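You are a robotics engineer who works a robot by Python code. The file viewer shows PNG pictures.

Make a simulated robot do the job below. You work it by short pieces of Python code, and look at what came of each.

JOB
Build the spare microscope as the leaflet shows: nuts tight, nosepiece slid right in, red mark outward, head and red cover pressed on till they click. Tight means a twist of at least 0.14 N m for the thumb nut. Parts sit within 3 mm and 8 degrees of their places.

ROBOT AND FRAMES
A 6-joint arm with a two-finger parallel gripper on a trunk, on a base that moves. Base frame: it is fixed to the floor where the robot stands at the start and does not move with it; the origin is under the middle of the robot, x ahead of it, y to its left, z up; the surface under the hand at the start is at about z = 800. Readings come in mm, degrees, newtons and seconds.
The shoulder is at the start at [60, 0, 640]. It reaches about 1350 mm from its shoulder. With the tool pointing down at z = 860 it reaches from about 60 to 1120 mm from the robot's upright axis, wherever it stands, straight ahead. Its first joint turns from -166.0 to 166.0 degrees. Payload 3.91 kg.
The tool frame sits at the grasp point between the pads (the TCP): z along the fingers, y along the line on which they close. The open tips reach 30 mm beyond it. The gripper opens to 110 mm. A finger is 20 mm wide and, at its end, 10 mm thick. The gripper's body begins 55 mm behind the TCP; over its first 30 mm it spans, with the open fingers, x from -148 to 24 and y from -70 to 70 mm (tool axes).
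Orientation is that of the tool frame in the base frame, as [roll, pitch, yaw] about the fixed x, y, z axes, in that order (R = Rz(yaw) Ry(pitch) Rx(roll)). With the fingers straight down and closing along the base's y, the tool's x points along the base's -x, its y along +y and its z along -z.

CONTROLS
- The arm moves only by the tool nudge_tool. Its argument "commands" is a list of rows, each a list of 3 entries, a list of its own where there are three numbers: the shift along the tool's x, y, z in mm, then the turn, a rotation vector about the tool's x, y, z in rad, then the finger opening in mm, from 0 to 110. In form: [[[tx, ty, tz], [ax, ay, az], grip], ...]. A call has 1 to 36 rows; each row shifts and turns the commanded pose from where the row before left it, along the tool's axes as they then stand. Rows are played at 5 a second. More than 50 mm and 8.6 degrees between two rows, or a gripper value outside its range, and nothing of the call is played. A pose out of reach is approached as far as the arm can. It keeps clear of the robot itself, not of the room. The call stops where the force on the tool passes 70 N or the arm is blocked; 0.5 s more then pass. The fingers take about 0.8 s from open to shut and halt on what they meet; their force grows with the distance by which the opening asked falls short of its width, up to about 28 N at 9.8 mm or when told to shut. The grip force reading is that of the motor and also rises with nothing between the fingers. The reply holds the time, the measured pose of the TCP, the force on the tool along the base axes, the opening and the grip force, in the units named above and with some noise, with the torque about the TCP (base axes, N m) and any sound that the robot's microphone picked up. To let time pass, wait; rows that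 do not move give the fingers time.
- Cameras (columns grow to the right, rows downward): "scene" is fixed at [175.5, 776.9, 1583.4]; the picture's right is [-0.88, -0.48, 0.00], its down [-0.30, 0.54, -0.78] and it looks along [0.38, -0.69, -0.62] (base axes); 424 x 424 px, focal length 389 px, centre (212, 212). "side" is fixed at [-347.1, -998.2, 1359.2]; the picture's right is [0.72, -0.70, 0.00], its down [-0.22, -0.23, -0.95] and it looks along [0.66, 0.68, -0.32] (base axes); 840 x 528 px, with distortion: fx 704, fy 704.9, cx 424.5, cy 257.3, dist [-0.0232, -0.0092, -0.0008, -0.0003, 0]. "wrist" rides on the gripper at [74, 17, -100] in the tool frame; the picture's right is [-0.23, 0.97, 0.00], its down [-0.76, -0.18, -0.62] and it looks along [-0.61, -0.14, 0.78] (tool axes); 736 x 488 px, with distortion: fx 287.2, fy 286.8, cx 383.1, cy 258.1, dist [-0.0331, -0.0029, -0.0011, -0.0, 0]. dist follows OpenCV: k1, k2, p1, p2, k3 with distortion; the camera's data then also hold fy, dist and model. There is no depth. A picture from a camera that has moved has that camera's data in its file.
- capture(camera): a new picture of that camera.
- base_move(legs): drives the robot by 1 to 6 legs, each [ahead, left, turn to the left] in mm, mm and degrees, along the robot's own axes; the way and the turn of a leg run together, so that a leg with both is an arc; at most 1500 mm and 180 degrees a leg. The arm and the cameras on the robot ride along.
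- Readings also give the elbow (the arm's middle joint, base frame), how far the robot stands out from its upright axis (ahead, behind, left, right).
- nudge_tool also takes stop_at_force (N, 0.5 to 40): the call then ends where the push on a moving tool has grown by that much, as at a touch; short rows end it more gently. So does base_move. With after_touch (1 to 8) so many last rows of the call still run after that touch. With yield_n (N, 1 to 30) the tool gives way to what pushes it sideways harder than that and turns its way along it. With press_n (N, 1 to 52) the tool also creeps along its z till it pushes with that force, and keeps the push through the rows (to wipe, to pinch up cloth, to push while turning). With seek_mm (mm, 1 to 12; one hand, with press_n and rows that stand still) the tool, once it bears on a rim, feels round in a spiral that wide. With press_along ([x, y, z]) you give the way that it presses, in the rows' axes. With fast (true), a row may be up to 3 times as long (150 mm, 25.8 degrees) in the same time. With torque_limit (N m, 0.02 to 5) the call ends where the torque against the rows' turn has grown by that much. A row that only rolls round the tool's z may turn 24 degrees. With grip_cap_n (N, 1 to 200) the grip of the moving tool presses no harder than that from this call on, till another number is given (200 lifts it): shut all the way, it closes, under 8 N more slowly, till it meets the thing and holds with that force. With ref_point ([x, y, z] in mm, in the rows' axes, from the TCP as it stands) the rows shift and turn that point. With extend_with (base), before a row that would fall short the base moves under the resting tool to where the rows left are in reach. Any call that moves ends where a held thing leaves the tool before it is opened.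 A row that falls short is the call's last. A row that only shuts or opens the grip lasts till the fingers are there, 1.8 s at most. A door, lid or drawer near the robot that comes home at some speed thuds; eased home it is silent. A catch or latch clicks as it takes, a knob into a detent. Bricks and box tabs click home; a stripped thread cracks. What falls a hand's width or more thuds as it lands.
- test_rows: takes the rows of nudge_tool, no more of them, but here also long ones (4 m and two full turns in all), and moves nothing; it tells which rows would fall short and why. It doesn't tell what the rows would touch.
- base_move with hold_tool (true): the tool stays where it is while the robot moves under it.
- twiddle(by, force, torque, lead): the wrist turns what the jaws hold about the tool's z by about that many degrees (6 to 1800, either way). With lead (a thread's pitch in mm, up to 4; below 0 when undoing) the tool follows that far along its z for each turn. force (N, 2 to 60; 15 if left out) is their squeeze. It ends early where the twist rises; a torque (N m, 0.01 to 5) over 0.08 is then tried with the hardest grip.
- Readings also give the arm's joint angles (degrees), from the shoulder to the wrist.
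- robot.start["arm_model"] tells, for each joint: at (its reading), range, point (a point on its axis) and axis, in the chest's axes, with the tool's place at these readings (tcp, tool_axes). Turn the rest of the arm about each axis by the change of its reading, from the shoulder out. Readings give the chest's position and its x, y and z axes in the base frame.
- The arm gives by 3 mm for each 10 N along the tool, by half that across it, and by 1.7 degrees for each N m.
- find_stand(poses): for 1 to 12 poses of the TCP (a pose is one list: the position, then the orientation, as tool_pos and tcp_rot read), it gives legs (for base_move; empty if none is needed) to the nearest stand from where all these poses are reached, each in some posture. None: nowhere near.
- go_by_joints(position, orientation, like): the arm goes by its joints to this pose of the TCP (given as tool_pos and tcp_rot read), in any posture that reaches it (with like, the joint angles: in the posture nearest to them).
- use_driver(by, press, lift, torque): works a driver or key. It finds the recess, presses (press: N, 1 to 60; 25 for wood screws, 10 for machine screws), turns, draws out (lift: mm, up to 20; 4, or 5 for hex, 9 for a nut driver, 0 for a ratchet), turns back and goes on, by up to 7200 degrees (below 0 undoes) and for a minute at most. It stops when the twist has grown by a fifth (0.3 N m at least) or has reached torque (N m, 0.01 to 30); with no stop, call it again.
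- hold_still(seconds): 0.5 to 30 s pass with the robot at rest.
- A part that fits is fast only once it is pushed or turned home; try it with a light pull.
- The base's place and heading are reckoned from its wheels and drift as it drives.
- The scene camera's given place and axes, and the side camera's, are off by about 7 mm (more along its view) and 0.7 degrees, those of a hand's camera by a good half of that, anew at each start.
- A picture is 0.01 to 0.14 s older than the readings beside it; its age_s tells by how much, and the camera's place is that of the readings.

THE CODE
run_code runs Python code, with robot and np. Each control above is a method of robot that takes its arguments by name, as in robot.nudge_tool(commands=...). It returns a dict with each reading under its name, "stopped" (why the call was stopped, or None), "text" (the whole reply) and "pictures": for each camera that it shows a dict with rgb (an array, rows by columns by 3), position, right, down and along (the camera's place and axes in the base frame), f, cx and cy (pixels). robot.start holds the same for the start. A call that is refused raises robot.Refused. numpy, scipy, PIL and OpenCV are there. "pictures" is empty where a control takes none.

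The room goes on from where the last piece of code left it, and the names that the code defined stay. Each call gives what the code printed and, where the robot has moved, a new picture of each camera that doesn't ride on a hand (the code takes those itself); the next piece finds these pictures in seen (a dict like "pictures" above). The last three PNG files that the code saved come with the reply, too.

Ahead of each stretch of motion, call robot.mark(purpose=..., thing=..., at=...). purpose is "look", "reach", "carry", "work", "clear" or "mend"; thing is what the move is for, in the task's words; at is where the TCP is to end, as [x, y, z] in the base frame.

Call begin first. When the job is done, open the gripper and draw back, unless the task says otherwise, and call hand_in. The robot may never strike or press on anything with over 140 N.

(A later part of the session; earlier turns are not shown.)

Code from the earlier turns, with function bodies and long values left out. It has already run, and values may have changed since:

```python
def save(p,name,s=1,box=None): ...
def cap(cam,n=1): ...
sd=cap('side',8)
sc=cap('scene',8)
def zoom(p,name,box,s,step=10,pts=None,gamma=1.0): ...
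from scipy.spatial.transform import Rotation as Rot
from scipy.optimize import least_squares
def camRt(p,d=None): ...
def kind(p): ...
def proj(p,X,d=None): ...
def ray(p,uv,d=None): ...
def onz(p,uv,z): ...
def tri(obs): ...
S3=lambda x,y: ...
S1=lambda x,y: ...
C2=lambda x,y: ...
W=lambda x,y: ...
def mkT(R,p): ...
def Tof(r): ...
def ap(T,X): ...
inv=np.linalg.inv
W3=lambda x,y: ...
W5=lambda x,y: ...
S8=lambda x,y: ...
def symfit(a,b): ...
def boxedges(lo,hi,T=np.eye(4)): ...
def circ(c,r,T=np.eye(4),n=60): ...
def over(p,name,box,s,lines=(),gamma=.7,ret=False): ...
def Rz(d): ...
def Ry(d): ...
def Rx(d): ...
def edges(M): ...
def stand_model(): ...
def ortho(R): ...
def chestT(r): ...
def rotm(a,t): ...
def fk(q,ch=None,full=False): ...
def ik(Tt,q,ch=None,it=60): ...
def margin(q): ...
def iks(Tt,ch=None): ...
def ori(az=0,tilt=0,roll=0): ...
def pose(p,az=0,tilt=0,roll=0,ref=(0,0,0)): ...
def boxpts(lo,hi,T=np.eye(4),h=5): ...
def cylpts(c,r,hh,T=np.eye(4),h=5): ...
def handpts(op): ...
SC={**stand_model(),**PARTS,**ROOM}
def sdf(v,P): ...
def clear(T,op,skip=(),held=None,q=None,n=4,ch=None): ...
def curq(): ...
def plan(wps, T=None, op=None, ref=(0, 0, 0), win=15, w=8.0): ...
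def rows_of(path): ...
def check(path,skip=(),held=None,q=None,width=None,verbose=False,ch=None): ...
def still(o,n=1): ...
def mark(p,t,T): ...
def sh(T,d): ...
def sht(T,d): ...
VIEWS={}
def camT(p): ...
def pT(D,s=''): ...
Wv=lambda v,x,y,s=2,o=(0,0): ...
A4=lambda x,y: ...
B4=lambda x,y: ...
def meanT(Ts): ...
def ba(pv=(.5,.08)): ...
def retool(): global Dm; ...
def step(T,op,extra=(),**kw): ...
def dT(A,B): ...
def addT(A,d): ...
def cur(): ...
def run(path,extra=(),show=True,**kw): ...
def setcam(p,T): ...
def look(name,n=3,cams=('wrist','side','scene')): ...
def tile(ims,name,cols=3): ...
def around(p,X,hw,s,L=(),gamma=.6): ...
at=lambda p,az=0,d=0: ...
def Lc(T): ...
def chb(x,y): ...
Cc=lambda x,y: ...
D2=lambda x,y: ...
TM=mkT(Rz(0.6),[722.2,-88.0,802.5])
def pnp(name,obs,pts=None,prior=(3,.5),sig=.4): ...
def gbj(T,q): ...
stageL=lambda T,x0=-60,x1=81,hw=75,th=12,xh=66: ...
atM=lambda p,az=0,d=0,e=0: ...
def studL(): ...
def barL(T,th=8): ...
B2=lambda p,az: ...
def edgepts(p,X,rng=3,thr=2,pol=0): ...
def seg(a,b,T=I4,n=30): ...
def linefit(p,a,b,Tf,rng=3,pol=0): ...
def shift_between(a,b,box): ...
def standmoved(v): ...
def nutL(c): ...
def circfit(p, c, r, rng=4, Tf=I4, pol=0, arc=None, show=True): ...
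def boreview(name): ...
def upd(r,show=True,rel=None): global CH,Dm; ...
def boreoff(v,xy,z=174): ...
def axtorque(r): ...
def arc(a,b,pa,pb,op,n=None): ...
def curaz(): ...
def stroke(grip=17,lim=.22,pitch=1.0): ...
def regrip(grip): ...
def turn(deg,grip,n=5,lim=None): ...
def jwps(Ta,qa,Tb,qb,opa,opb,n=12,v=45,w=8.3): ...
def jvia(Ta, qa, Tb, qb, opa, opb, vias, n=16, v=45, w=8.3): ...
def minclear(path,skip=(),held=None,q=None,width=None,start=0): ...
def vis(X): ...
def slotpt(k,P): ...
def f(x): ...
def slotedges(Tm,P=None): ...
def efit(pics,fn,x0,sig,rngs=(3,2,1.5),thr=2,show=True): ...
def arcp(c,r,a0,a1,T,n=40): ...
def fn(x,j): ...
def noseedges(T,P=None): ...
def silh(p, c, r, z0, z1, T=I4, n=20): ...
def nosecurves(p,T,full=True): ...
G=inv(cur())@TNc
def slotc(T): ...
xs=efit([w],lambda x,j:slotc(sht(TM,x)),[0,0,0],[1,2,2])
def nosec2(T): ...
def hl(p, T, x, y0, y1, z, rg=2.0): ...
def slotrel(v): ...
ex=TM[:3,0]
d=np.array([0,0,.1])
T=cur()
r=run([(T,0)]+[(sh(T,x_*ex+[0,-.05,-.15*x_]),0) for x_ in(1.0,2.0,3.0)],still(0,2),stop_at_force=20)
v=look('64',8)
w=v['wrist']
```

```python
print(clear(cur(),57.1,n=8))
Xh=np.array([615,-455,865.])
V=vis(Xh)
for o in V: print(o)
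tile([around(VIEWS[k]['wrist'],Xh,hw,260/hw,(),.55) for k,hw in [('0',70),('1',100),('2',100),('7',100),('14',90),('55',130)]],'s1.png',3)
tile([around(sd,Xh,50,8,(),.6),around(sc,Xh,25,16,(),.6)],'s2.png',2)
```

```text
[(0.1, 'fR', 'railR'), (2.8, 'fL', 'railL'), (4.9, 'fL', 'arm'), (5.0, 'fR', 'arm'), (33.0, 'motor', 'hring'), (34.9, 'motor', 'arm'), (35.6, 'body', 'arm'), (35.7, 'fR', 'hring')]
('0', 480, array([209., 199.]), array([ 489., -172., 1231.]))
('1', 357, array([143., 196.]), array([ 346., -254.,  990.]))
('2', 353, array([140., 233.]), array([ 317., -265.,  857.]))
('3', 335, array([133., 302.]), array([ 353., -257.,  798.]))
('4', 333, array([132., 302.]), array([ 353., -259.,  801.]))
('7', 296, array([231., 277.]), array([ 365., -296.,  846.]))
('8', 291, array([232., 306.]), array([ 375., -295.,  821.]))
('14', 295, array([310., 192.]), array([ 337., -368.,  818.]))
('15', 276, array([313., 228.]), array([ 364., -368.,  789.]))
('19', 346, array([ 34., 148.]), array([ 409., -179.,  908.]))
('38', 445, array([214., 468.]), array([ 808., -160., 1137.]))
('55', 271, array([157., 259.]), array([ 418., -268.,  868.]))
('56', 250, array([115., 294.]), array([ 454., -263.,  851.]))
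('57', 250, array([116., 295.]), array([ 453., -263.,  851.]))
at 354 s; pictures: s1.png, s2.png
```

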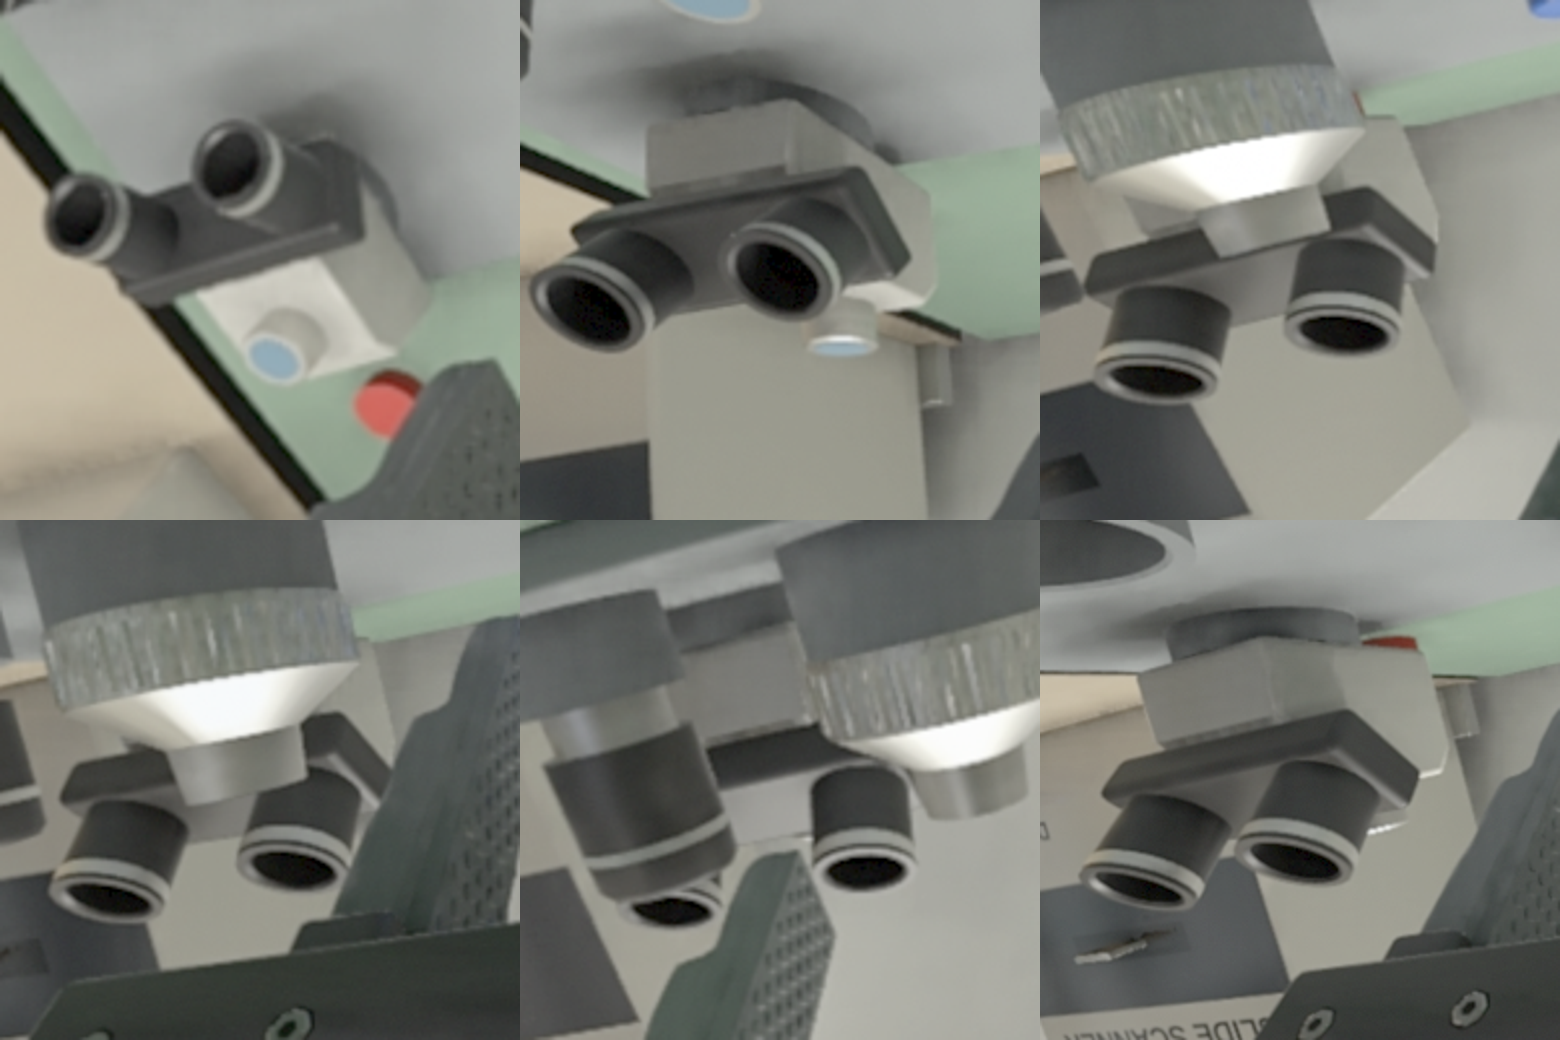

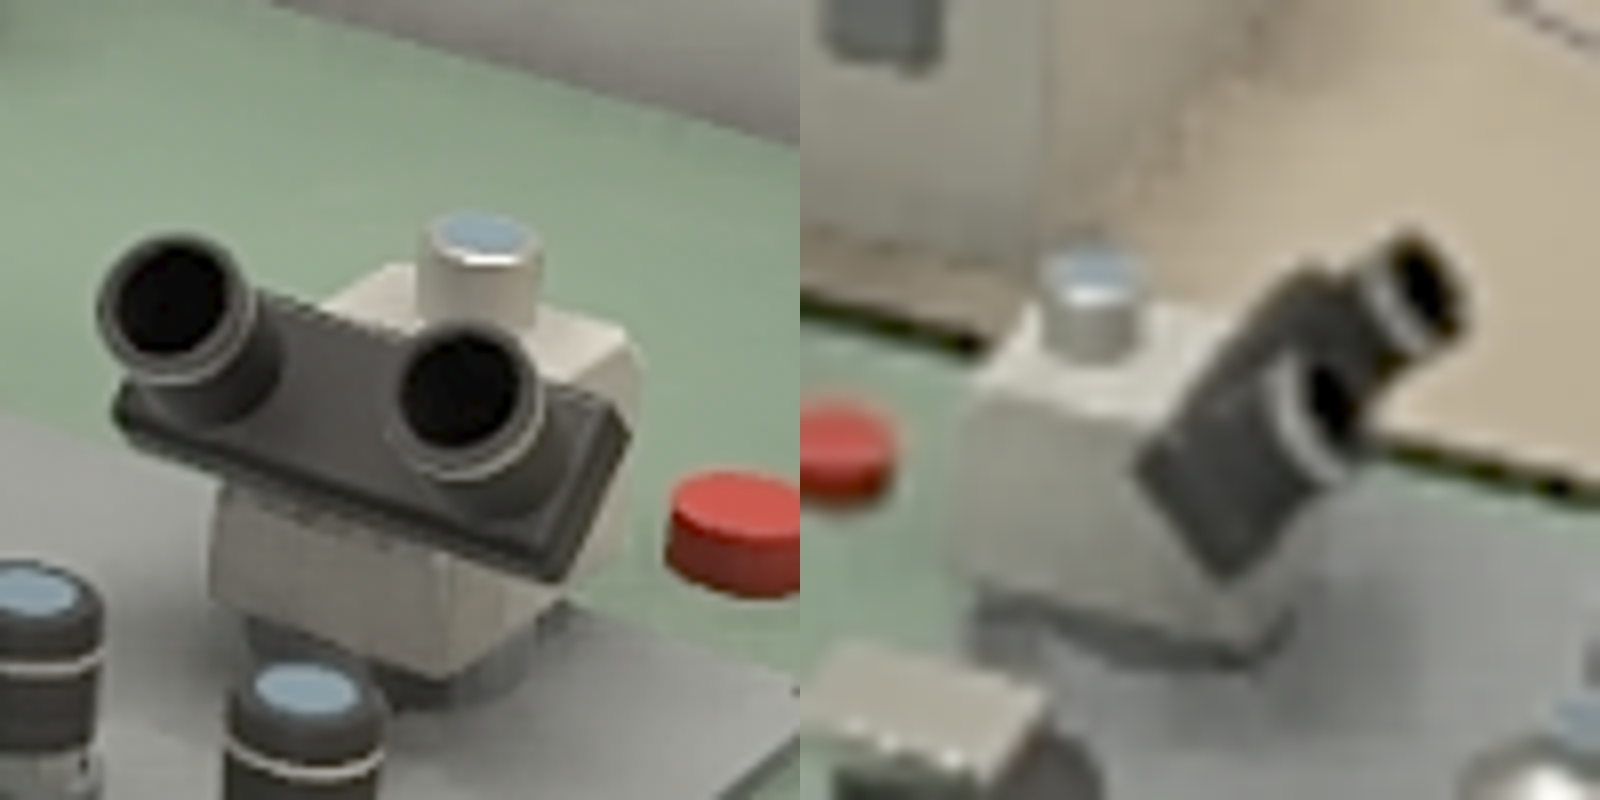

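```python
hp=[VIEWS[k]['wrist'] for k in('0','1','55','57','14')]+[sd]
HN=['mx','my','mz','al','ri','px','pz','rp','rh','rt']
def tubeT(T,H,s): return T@mkT(Ry(-H['al']),[H['mx'],s*H['my'],H['mz']])
def fnh(x,j):
    T=mkT(Rz(x[2]),np.r_[x[:2],819.]+x[13+3*j:16+3*j]); H=dict(zip(HN,x[3:13])); p=hp[j]
    L=[circ([0,0,0],H['ri'],tubeT(T,H,1),50)]
    if j!=4: L+=[circ([0,0,0],H['ri'],tubeT(T,H,-1),50)]
    if j in(1,5): L+=silh(p,[H['px'],0],H['rp'],H['pz']-3,H['pz']-12,T,8)
    if j in(0,1,5): L+=[arcp([H['px'],0,H['pz']],H['rp']-.3,*{0:(-140,20),1:(-110,40),5:(-50,100)}[j],T,20)]
    if j in(2,3): L+=silh(p,[0,0],H['rh'],-9,-3,T,6)+[arcp([0,0,-11.5],H['rh'],75,205,T)]
    if j==5: L+=silh(p,[0,0],H['rh'],-10,-4,T,5)
    return L
x0=[630,-454.5,2.8,-54.5,32.3,70,45,12,13.7,73,13,28,15]+[0]*18
def showh(x,name):
    tile([around(p,Xh,hw,260/hw,fnh(x,j),.55) for j,(p,hw) in enumerate(zip(hp,(60,85,110,130,70,45)))],name,3)
xH=efit(hp,fnh,x0,[4,4,1,4,1,3,10,1,4,3,2,3,1]+[.8]*18,rngs=(3,2.5,2,1.5)); showh(xH,'s1.png')
HP=dict(zip(HN,xH[3:13])); TH=mkT(Rz(xH[2]),np.r_[xH[:2],819.]); print(HP)
around(hp[3],Xh+[5,0,-8],125,6,(),.6).save('s2.png'); print(proj(hp[3],Xh+[5,0,-8]).round()-125)
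```

```text
fit [ 629.61 -454.7     2.54  -53.5    32.06   71.27   43.56   13.65   13.44   72.74   12.61   27.9    15.     -0.02    0.23   -0.02    0.84    0.2
   -0.06    0.22    1.15   -0.32   -1.14   -1.1    -1.76   -0.14   -0.34    1.24    0.24   -0.15    0.42] 
 sd [0.57 0.42 0.11 0.33 0.11 0.22 0.28 0.05 0.41 0.29 0.13 0.23 1.   0.45 0.55 0.64 0.54 0.5  0.36 0.46 0.47 0.2  0.44 0.5  0.16 0.74 0.45 0.32 0.69
 0.55 0.42] n 561 med px 0.25
{'mx': np.float64(-53.49839874526376), 'my': np.float64(32.06356084409674), 'mz': np.float64(71.27445974361737), 'al': np.float64(43.564500649291155), 'ri': np.float64(13.654532863527193), 'px': np.float64(13.435220694629379), 'pz': np.float64(72.74211735955456), 'rp': np.float64(12.606557408536059), 'rh': np.float64(27.90205228852235), 'rt': np.float64(15.0)}
[ -5. 156.]
at 354 s; pictures: s1.png, s2.png
```

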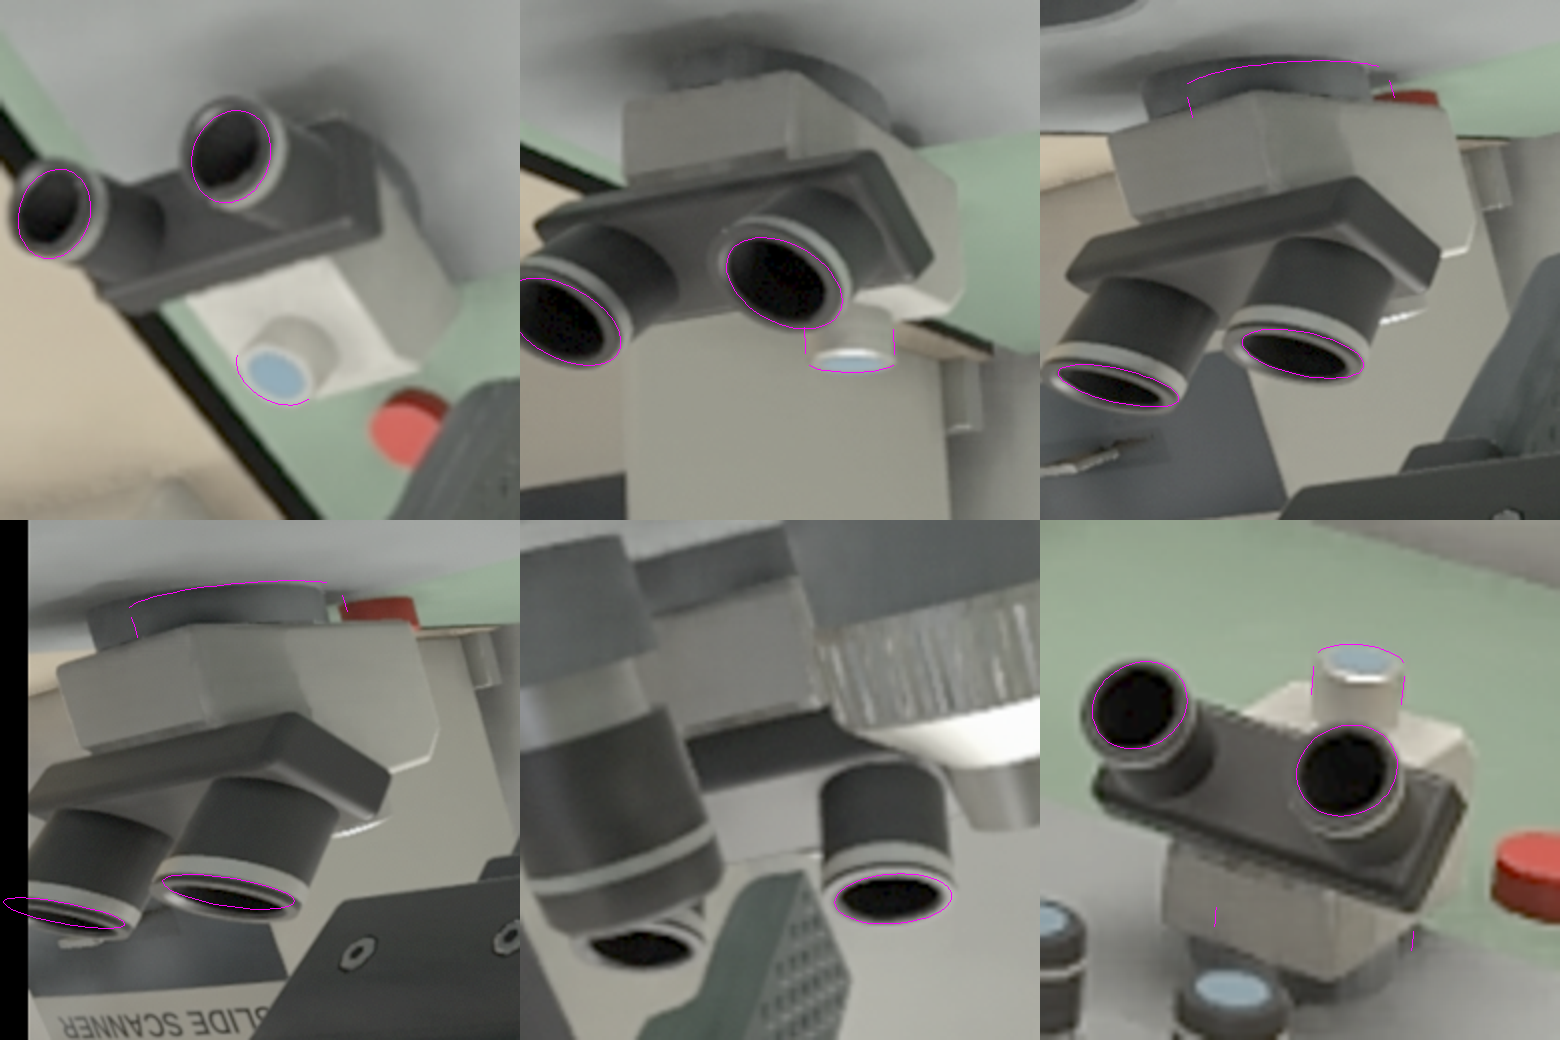

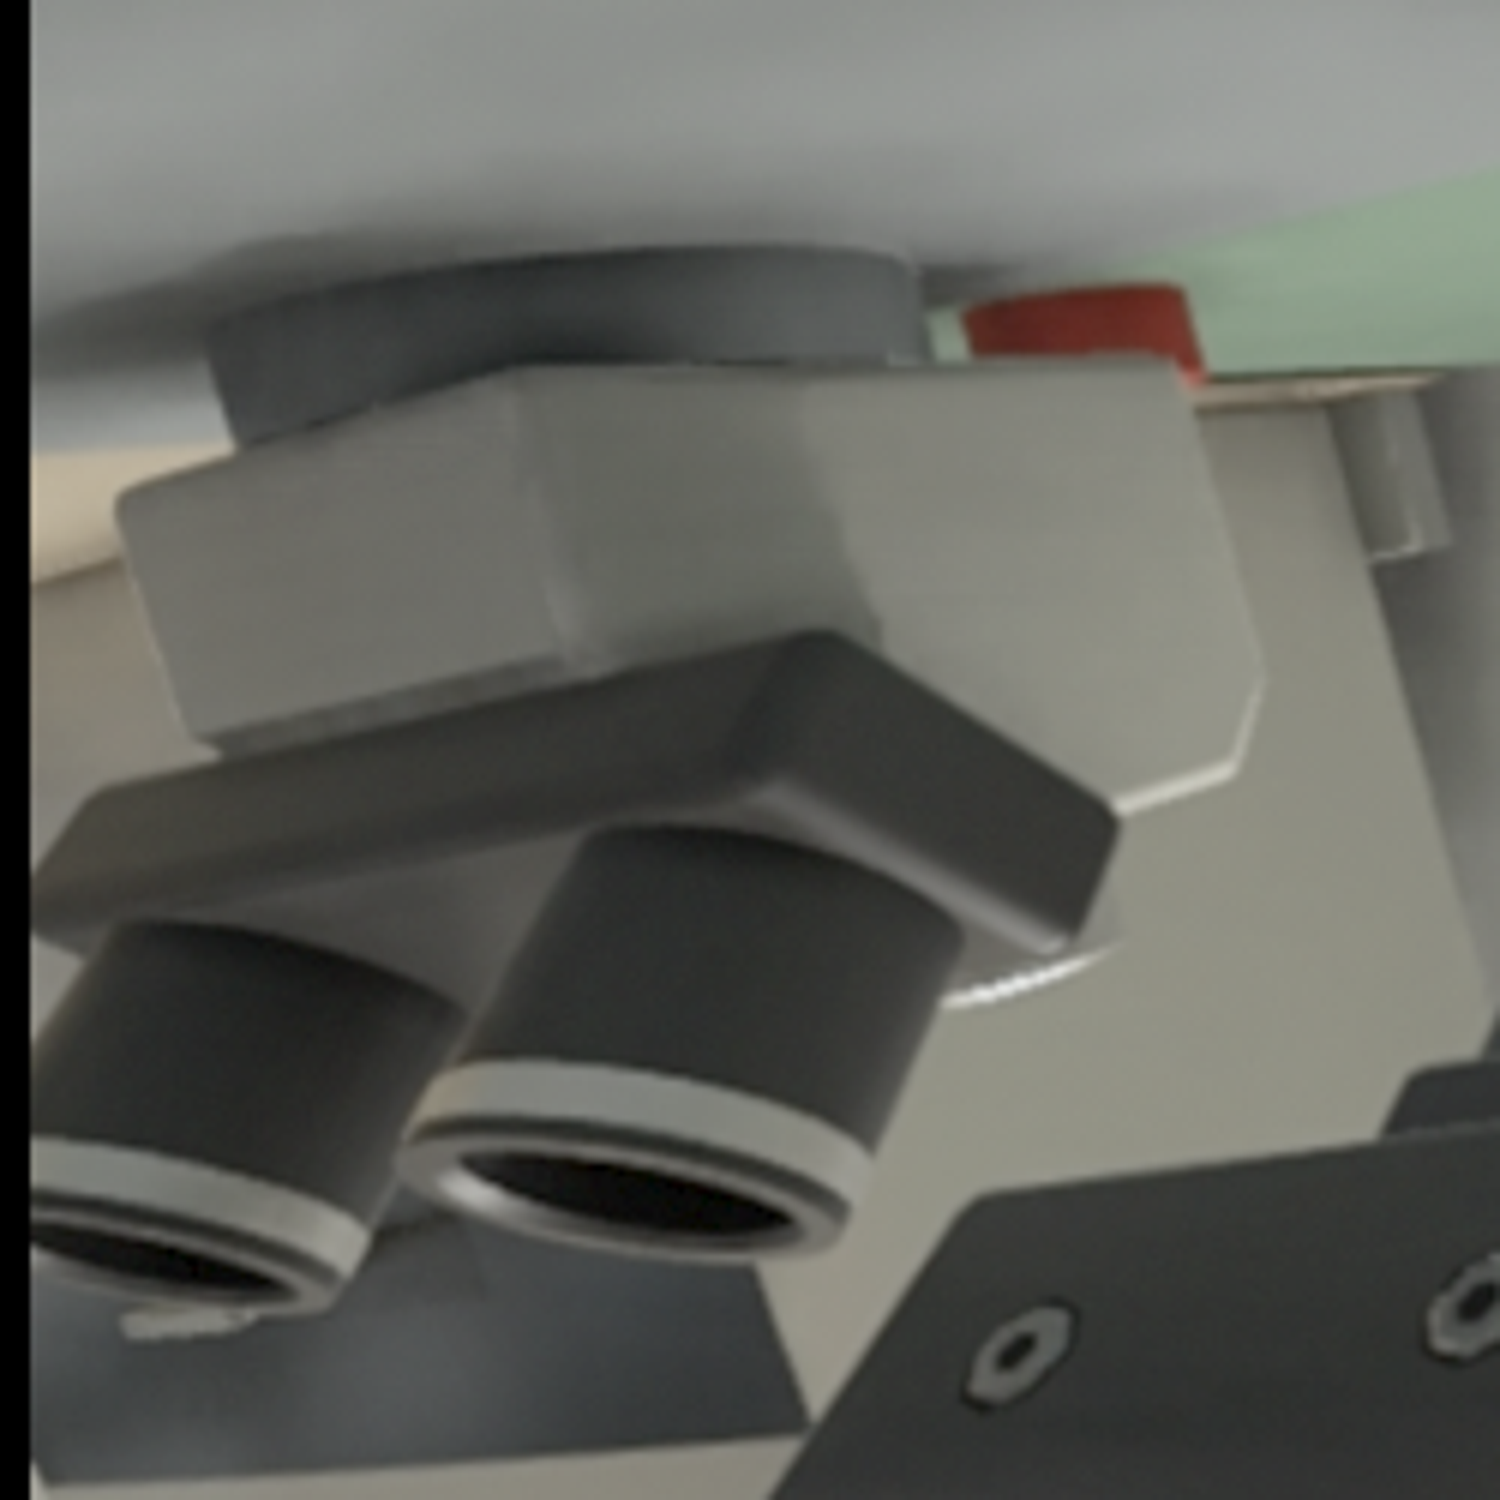

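```python
def fnh(x,j):
    T=mkT(Rz(x[2]),np.r_[x[:2],819.]+x[13+3*j:16+3*j]); H=dict(zip(HN,x[3:13])); p=hp[j]
    L=[circ([0,0,0],H['ri'],tubeT(T,H,1),50)] if j in(0,1,5) else []
    if j in(0,1,5): L+=[circ([0,0,0],H['ri'],tubeT(T,H,-1),50)]
    if j in(2,3,4): L+=silh(p,[0,0],H['rt'],-8,-22,tubeT(T,H,1),12)
    if j in(2,): L+=silh(p,[0,0],H['rt'],-8,-22,tubeT(T,H,-1),12)
    if j in(1,5): L+=silh(p,[H['px'],0],H['rp'],H['pz']-3,H['pz']-12,T,8)
    if j in(0,1,5): L+=[arcp([H['px'],0,H['pz']],H['rp']-.3,*{0:(-140,20),1:(-110,40),5:(-50,100)}[j],T,20)]
    if j in(2,3): L+=silh(p,[0,0],H['rh'],-9,-3,T,8)+[arcp([0,0,-11.5],H['rh'],65,205,T)]
    if j==5: L+=silh(p,[0,0],H['rh'],-10,-5,T,5)
    return L
x0=[618,-455.2,2.6,-41,32,70.3,45,12.3,25,73,12.6,30.5,16.5]+[0]*18
xH=efit(hp,fnh,x0,[4,4,1,4,1,3,10,.2,4,3,2,3,1]+[.8]*18,rngs=(4,2.5,1.5,1.2)); showh(xH,'s1.png')
HP=dict(zip(HN,xH[3:13])); TH=mkT(Rz(xH[2]),np.r_[xH[:2],819.]); print({k:round(float(x),2) for k,x in HP.items()})
o57=np.array([-5,156]); osd=proj(sd,Xh).round()-50
BN=['fx','bx','w','zb','z1','z2','zt','bx2']
def bp(P): return {'FRb':[P['fx'],-P['w'],P['zb']],'FLb':[P['fx'],P['w'],P['zb']],'BLb':[P['bx'],P['w'],P['zb']],'BL2':[P['bx'],P['w'],P['z2']],'BLt':[P['bx2'],P['w'],P['zt']],'FL1':[P['fx'],P['w'],P['z1']],'FR1':[P['fx'],-P['w'],P['z1']],'BRt':[P['bx2'],-P['w'],P['zt']],'BR2':[P['bx'],-P['w'],P['z2']]}
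ob57={'FRb':(112,492),'FLb':(510,366),'BLb':(1178,355),'BL2':(1268,680),'BLt':(1240,775),'FL1':(565,650),'FR1':(190,740)}
obsd={'FLb':(208,598),'FRb':(440,683),'BRt':(622,325),'BR2':(643,360),'BLt':(385,265)}
def f(x):
    B=bp(dict(zip(BN,x))); T3=sh(TH,xH[22:25]); T5=sh(TH,xH[28:31])
    return np.concatenate([proj(hp[3],ap(T3,B[k]))-o57-np.array(u)/6 for k,u in ob57.items()]+[proj(sd,ap(T5,B[k]))-osd-np.array(u)/8 for k,u in obsd.items()])
s=least_squares(f,[-30,42,28,0,25,45,55,36]); HB=dict(zip(BN,s.x)); print({k:round(float(x),1) for k,x in HB.items()},s.fun.round(1))
T3=sh(TH,xH[22:25])
for u in [(820,625),(1122,815),(1062,958),(735,800)]:
    t,vv=ray(hp[3],o57+np.array(u)/6); t=ap(inv(T3),t); vv=vv@T3[:3,:3]; print([ (t+vv*(y-t[1])/vv[1]).round(1) for y in(54,56)])
print([ap(inv(TH),tri([(hp[3],o57+np.array(a)/6),(sd,osd+np.array(b)/8)])[0]).round(1) for a,b in[((735,800),(108,408))]])
```

```text
fit [ 619.36 -455.47    2.65  -43.31   32.11   70.93   43.58   13.36   23.64   72.44   12.59   29.29   15.28    0.05    0.34    0.21    0.66    0.65
    0.28   -0.03    0.09   -0.81   -0.86   -0.82   -0.34    0.02   -0.4    -0.      0.23    0.14    0.79] 
 sd [0.5  0.43 0.12 0.49 0.11 0.49 0.49 0.06 0.59 0.52 0.14 0.1  0.06 0.53 0.59 0.65 0.57 0.53 0.47 0.53 0.47 0.18 0.5  0.48 0.13 0.76 0.41 0.76 0.69
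 0.62 0.48] n 525 med px 0.16
{'mx': -43.31, 'my': 32.11, 'mz': 70.93, 'al': 43.58, 'ri': 13.36, 'px': 23.64, 'pz': 72.44, 'rp': 12.59, 'rh': 29.29, 'rt': 15.28}
{'fx': -29.6, 'bx': 50.6, 'w': 26.3, 'zb': 0.4, 'z1': 25.2, 'z2': 44.5, 'zt': 55.1, 'bx2': 40.0} [-1.  -0.6 -2.1  1.3 -0.3 -0.  -0.1 -0.3 -1.3 -0.4  3.1 -0.6 -0.2 -0.4  0.6 -0.2  0.3 -0.7  0.9 -0.2  0.6 -0.7  2.  -1.2]
[array([-31.1,  54. ,  27.9]), array([-32.8,  56. ,  27.9])]
[array([-6.7, 54. , 51.8]), array([-8.8, 56. , 51.5])]
[array([-18.2,  54. ,  62.8]), array([-20.1,  56. ,  62.4])]
[array([-42.5,  54. ,  40.4]), array([-44. ,  56. ,  40.3])]
[array([-39.5,  48.3,  40.3])]
at 354 s; pictures: s1.png
```

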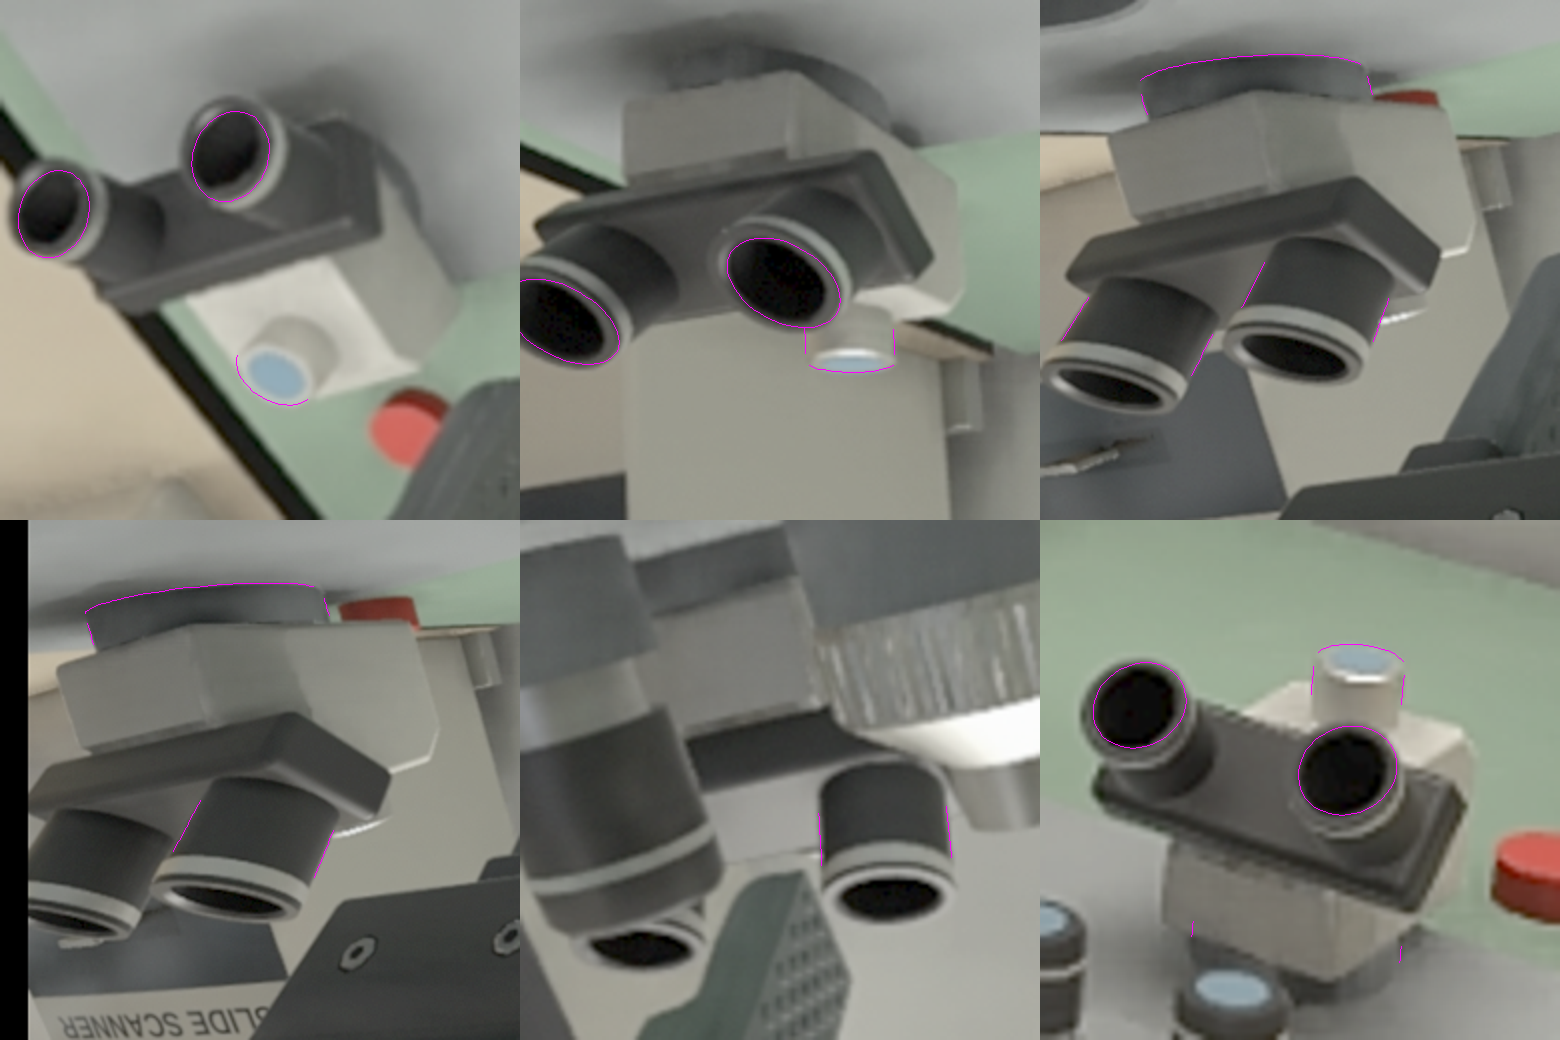

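```python
def headSC(T,H=None):
    H=H or HP; Tt=T@mkT(Ry(-45),[H['mx'],0,H['mz']])
    return {'head':('b',np.array([-30,-26.5,0]),np.array([51,26.5,55]),T),'head2':('b',np.array([-19,-52,-42]),np.array([19,52,-24]),Tt),
            'tubeL':('c',np.array([0,32,-25]),16,25,Tt),'tubeR':('c',np.array([0,-32,-25]),16,25,Tt),'head3':('c',np.array([H['px'],0,55]),12.6,17.5,T)}
SC.update(headSC(TH)); SC['headH']=('c',np.array([0,0,-12]),29.5,12,TH)
SC['nose']=('c',np.array([-12.5,.5,239.]),29,13,TM); SC['obj']=('c',np.array([-12.5,.5,193.]),24,46,TM)
tile([around(p,Xh,hw,260/hw,edges({k:(v_ if v_[0]=='b' else v_) for k,v_ in headSC(sh(TH,xH[13+3*j:16+3*j])).items()}),.55) for j,(p,hw) in enumerate(zip(hp,(60,85,110,130,70,45)))],'s1.png',3)
Th=pose(ap(TH,[14,0,36]),2.65,0,0); Gt=inv(Th)@TH
print([q.round(0) for q in iks(Th)],clear(Th,70,n=8))
for z in(308,335):
    Ti=TM@mkT(np.eye(3),[0,0,z])@inv(Gt); print([q.round(0) for q in iks(Ti)],clear(Ti,53,q=iks(Ti)[0],n=8))
T0=cur(); T0b=sh(T0,-1.5*ex); A=sh(T0,-52*ex+[0,0,-2])
B=pose([590,-250,1050],0,40,0); Hh=sh(Th,[0,0,62])
pA=plan([(A,76,22),(sh(A,[-30,-12,0]),76,35),(B,76,45),(sh(Th,[0,10,115]),74,45),(Hh,72,28)],T=T0b,op=72)
pA=[(T0,0)]+pA
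check(pA[1:],verbose=True)
```

```text
[array([ 27.,  18.,   0.,  90.,   0.,  72., -29.]), array([  27.,   18.,    0.,   90., -180.,  -72.,  151.])] [(4.3, 'fL', 'head2'), (4.3, 'fR', 'head2'), (8.3, 'fL', 'headH'), (8.3, 'fR', 'headH'), (8.5, 'fL', 'head'), (8.5, 'fR', 'head'), (17.5, 'fL', 'tray'), (17.5, 'fR', 'tray')]
[array([ -2.,  22.,   0.,  53.,   0., 104.,   1.]), array([  -2.,   22.,    0.,   53., -180., -104., -179.])] [(6.0, 'fL', 'hring'), (6.0, 'fR', 'hring'), (17.4, 'fL', 'arm'), (17.4, 'fR', 'arm'), (45.4, 'fL', 'railL'), (45.4, 'fR', 'railR'), (59.9, 'fL', 'railR'), (59.9, 'fR', 'railL')]
[array([ -2.,  24.,   0.,  48.,   0., 108.,   1.]), array([  -2.,   24.,    0.,   48., -180., -108., -179.])] [(33.0, 'fL', 'hring'), (33.0, 'fR', 'hring'), (44.4, 'fL', 'arm'), (44.4, 'fR', 'arm'), (186.5, 'fore', 'hring'), (196.1, 'fore', 'arm')]
0 [ 689.  -87. 1054.] [ -2.  -3.   0. 106.  -4.  17.   5.] [(6.2, 'fR', 'nose'), (7.6, 'fR', 'railR')]
1 [ 682.  -87. 1053.] [ -2.  -3.   0. 106.  -4.  17.   5.] [(6.5, 'fR', 'nose'), (8.0, 'fR', 'railR')]
2 [ 663.  -87. 1053.] [ -2.  -5.   0. 108.  -5.  17.   5.] [(10.5, 'fR', 'nose'), (12.0, 'fL', 'nose')]
3 [ 641.  -89. 1052.] [ -2.  -7.   0. 110.  -4.  17.   5.] [(23.8, 'fL', 'nose'), (24.7, 'fR', 'nose')]
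4 [ 617. -100. 1052.] [ -1. -10.   0. 112.  -1.  18.   1.] [(37.9, 'fL', 'nose'), (43.1, 'fL', 'obj')]
5 [ 605. -133. 1051.] [  3. -10.   0. 112.   7.  23.  -8.] [(46.0, 'fL', 'nose'), (51.0, 'fL', 'obj')]
6 [ 599. -175. 1051.] [  8.  -9.   0. 109.  12.  31. -15.] [(61.0, 'fL', 'nose')]
7 [ 594. -217. 1050.] [ 12.  -8.   0. 107.  14.  38. -20.] []
8 [ 593. -257. 1045.] [ 16.  -6.   0. 103.  14.  46. -22.] []
9 [ 600. -294. 1032.] [ 19.  -2.   0.  99.  12.  53. -24.] []
10 [ 608. -330. 1017.] [ 21.   2.   0.  95.  10.  61. -25.] []
11 [ 616. -367. 1002.] [ 23.   7.   0.  91.   7.  68. -26.] []
12 [ 624. -403.  987.] [ 25.  11.   0.  86.   4.  75. -27.] []
13 [ 631. -435.  971.] [ 26.  15.   0.  82.   1.  81. -28.] [(50.1, 'fR', 'head3'), (53.4, 'fR', 'tubeR')]
14 [ 633. -449.  949.] [ 26.  17.   0.  82.   0.  81. -29.] [(32.7, 'fR', 'head3'), (36.7, 'fL', 'head2')]
15 [ 633. -453.  926.] [ 27.  17.   0.  84.   0.  79. -29.] [(18.7, 'fL', 'head2'), (18.7, 'fR', 'head2')]
16 [ 633. -455.  917.] [ 27.  17.   0.  85.   0.  78. -29.] [(12.4, 'fL', 'head2'), (12.4, 'fR', 'head2')]
rows 16 ikerr 0.0001 jointmargin 34 maxdq 9 qend [ 27.  17.   0.  85.   0.  78. -29.] [(6.2, 0, 'fR', 'nose'), (7.6, 0, 'fR', 'railR'), (7.8, 0, 'fL', 'nose'), (7.9, 0, 'fR', 'arm'), (9.9, 0, 'fL', 'arm'), (10.2, 0, 'fL', 'railL')]
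at 354 s; pictures: s1.png
```

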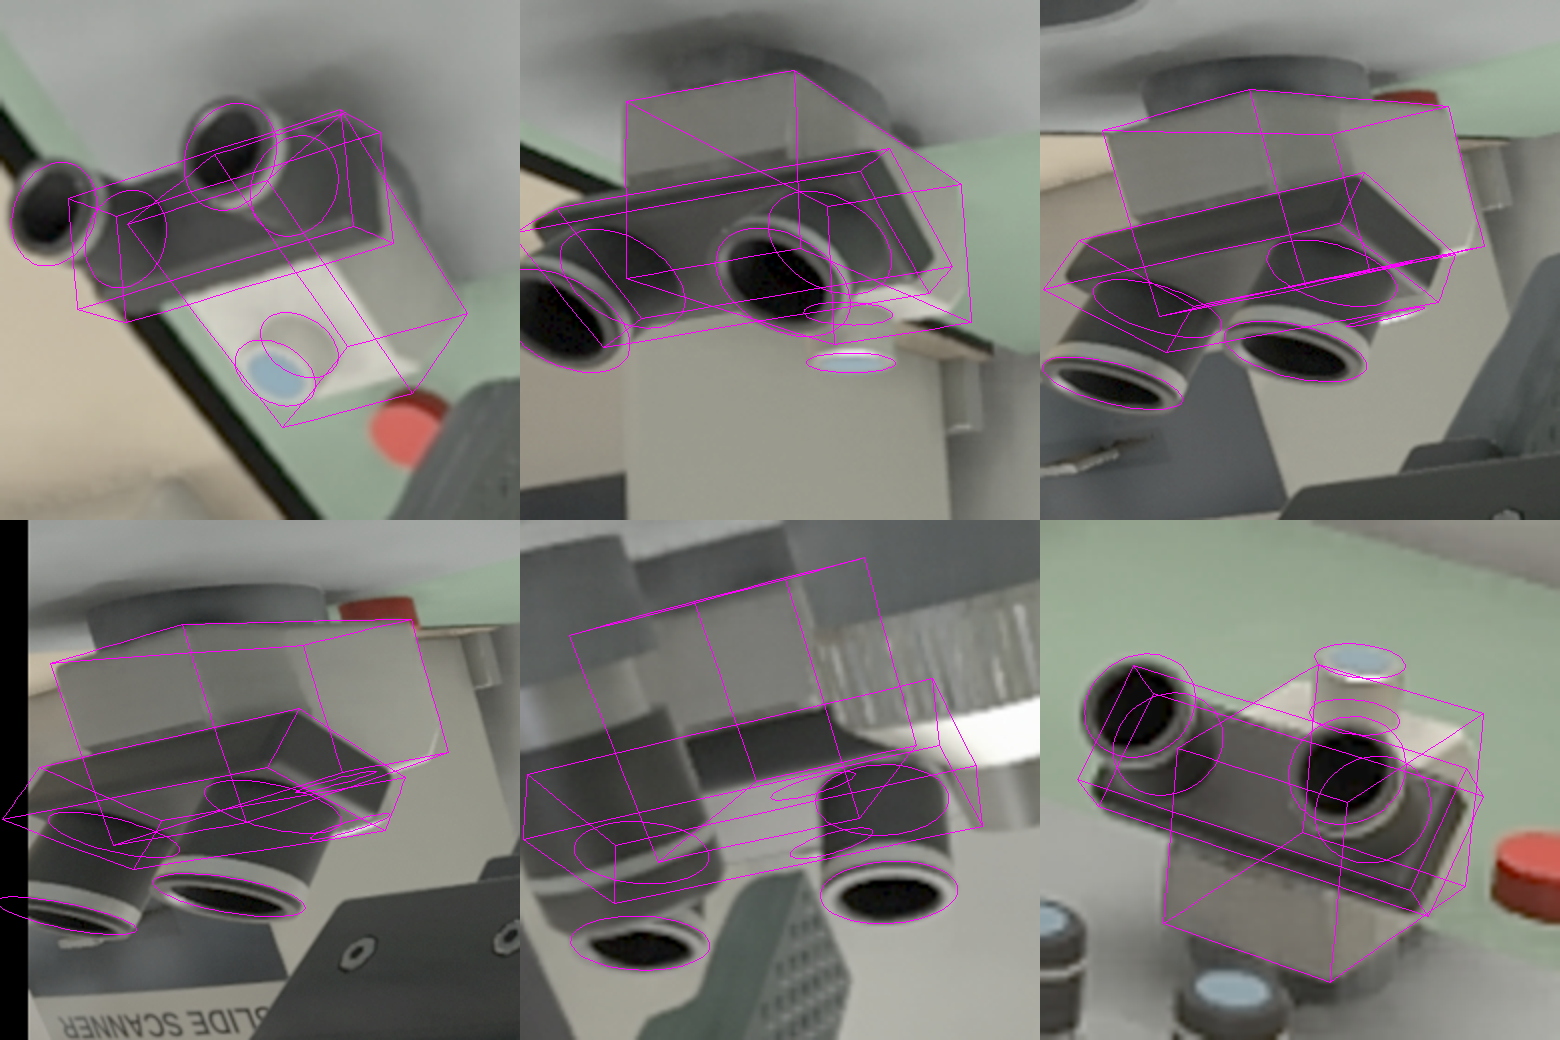

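```python
mark('clear','nosepiece',A); r=run([(cur(),0)],still(72,1))
v=look('65',6); w=v['wrist']
xs2=efit([w],lambda x,j:slotc(sht(TM,x)),[0,.5,-1.8],[2,2,2]); Tn0=TM@mkT(np.eye(3),[1.5,1,266])
xn2=efit([w],lambda x,j:nosecurves(w,sht(Tn0,x))[:2]+nosecurves(w,sht(Tn0,x))[5:],[0,0,0],[3,2,2]); print(ap(inv(sht(TM,xs2))@sht(Tn0,xn2),[0,0,0]))
im1=around(w,ap(Tn0,[0,0,0]),100,4,noseedges(sht(Tn0,xn2)),.7)
pA=plan([(A,76,22),(sh(A,[-30,-12,0]),76,35),(B,76,45),(sh(Th,[0,10,115]),74,45),(Hh,72,28)],op=72)
mark('reach','head',Th); r=run(pA)
v=look('66',4); w=v['wrist']
tile([im1,around(v['side'],ap(TM,[-10,0,245]),40,10,noseedges(Tn0),.8)],'s1.png',2)
over(w,'s2.png',np.array([0,0,736,488]),2.2,edges(headSC(TH)),.6)
```

```text
t 355.2 pos [ 690.2  -87.1 1054.2] meas-cmd [-3.89  0.06  1.74 -0.03 -0.07  0.01] F [-0.1, -0.7, 0.7] M [0.01, -0.01, 0.01] op 71.9 0.1 stop: None {'mean force': [-0.06, -0.5, -0.54]}
fit [-0.33  0.11 -2.17] 
 sd [0.48 0.1  0.13] n 50 med px 0.15
fit [-1.04 -0.38 -0.58] 
 sd [0.42 0.06 0.05] n 99 med px 0.10
[  0.79   0.51 267.58]
t 358.9 pos [ 634.9 -457.2  917.4] meas-cmd [-0.97 -2.87  2.12  0.15  0.05 -0.02] F [0.8, -0.5, 0.5] M [0.0, -0.03, 0.0] op 71.9 0.0 stop: None {}
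at 359 s; pictures: scene, side, s1.png, s2.png
```

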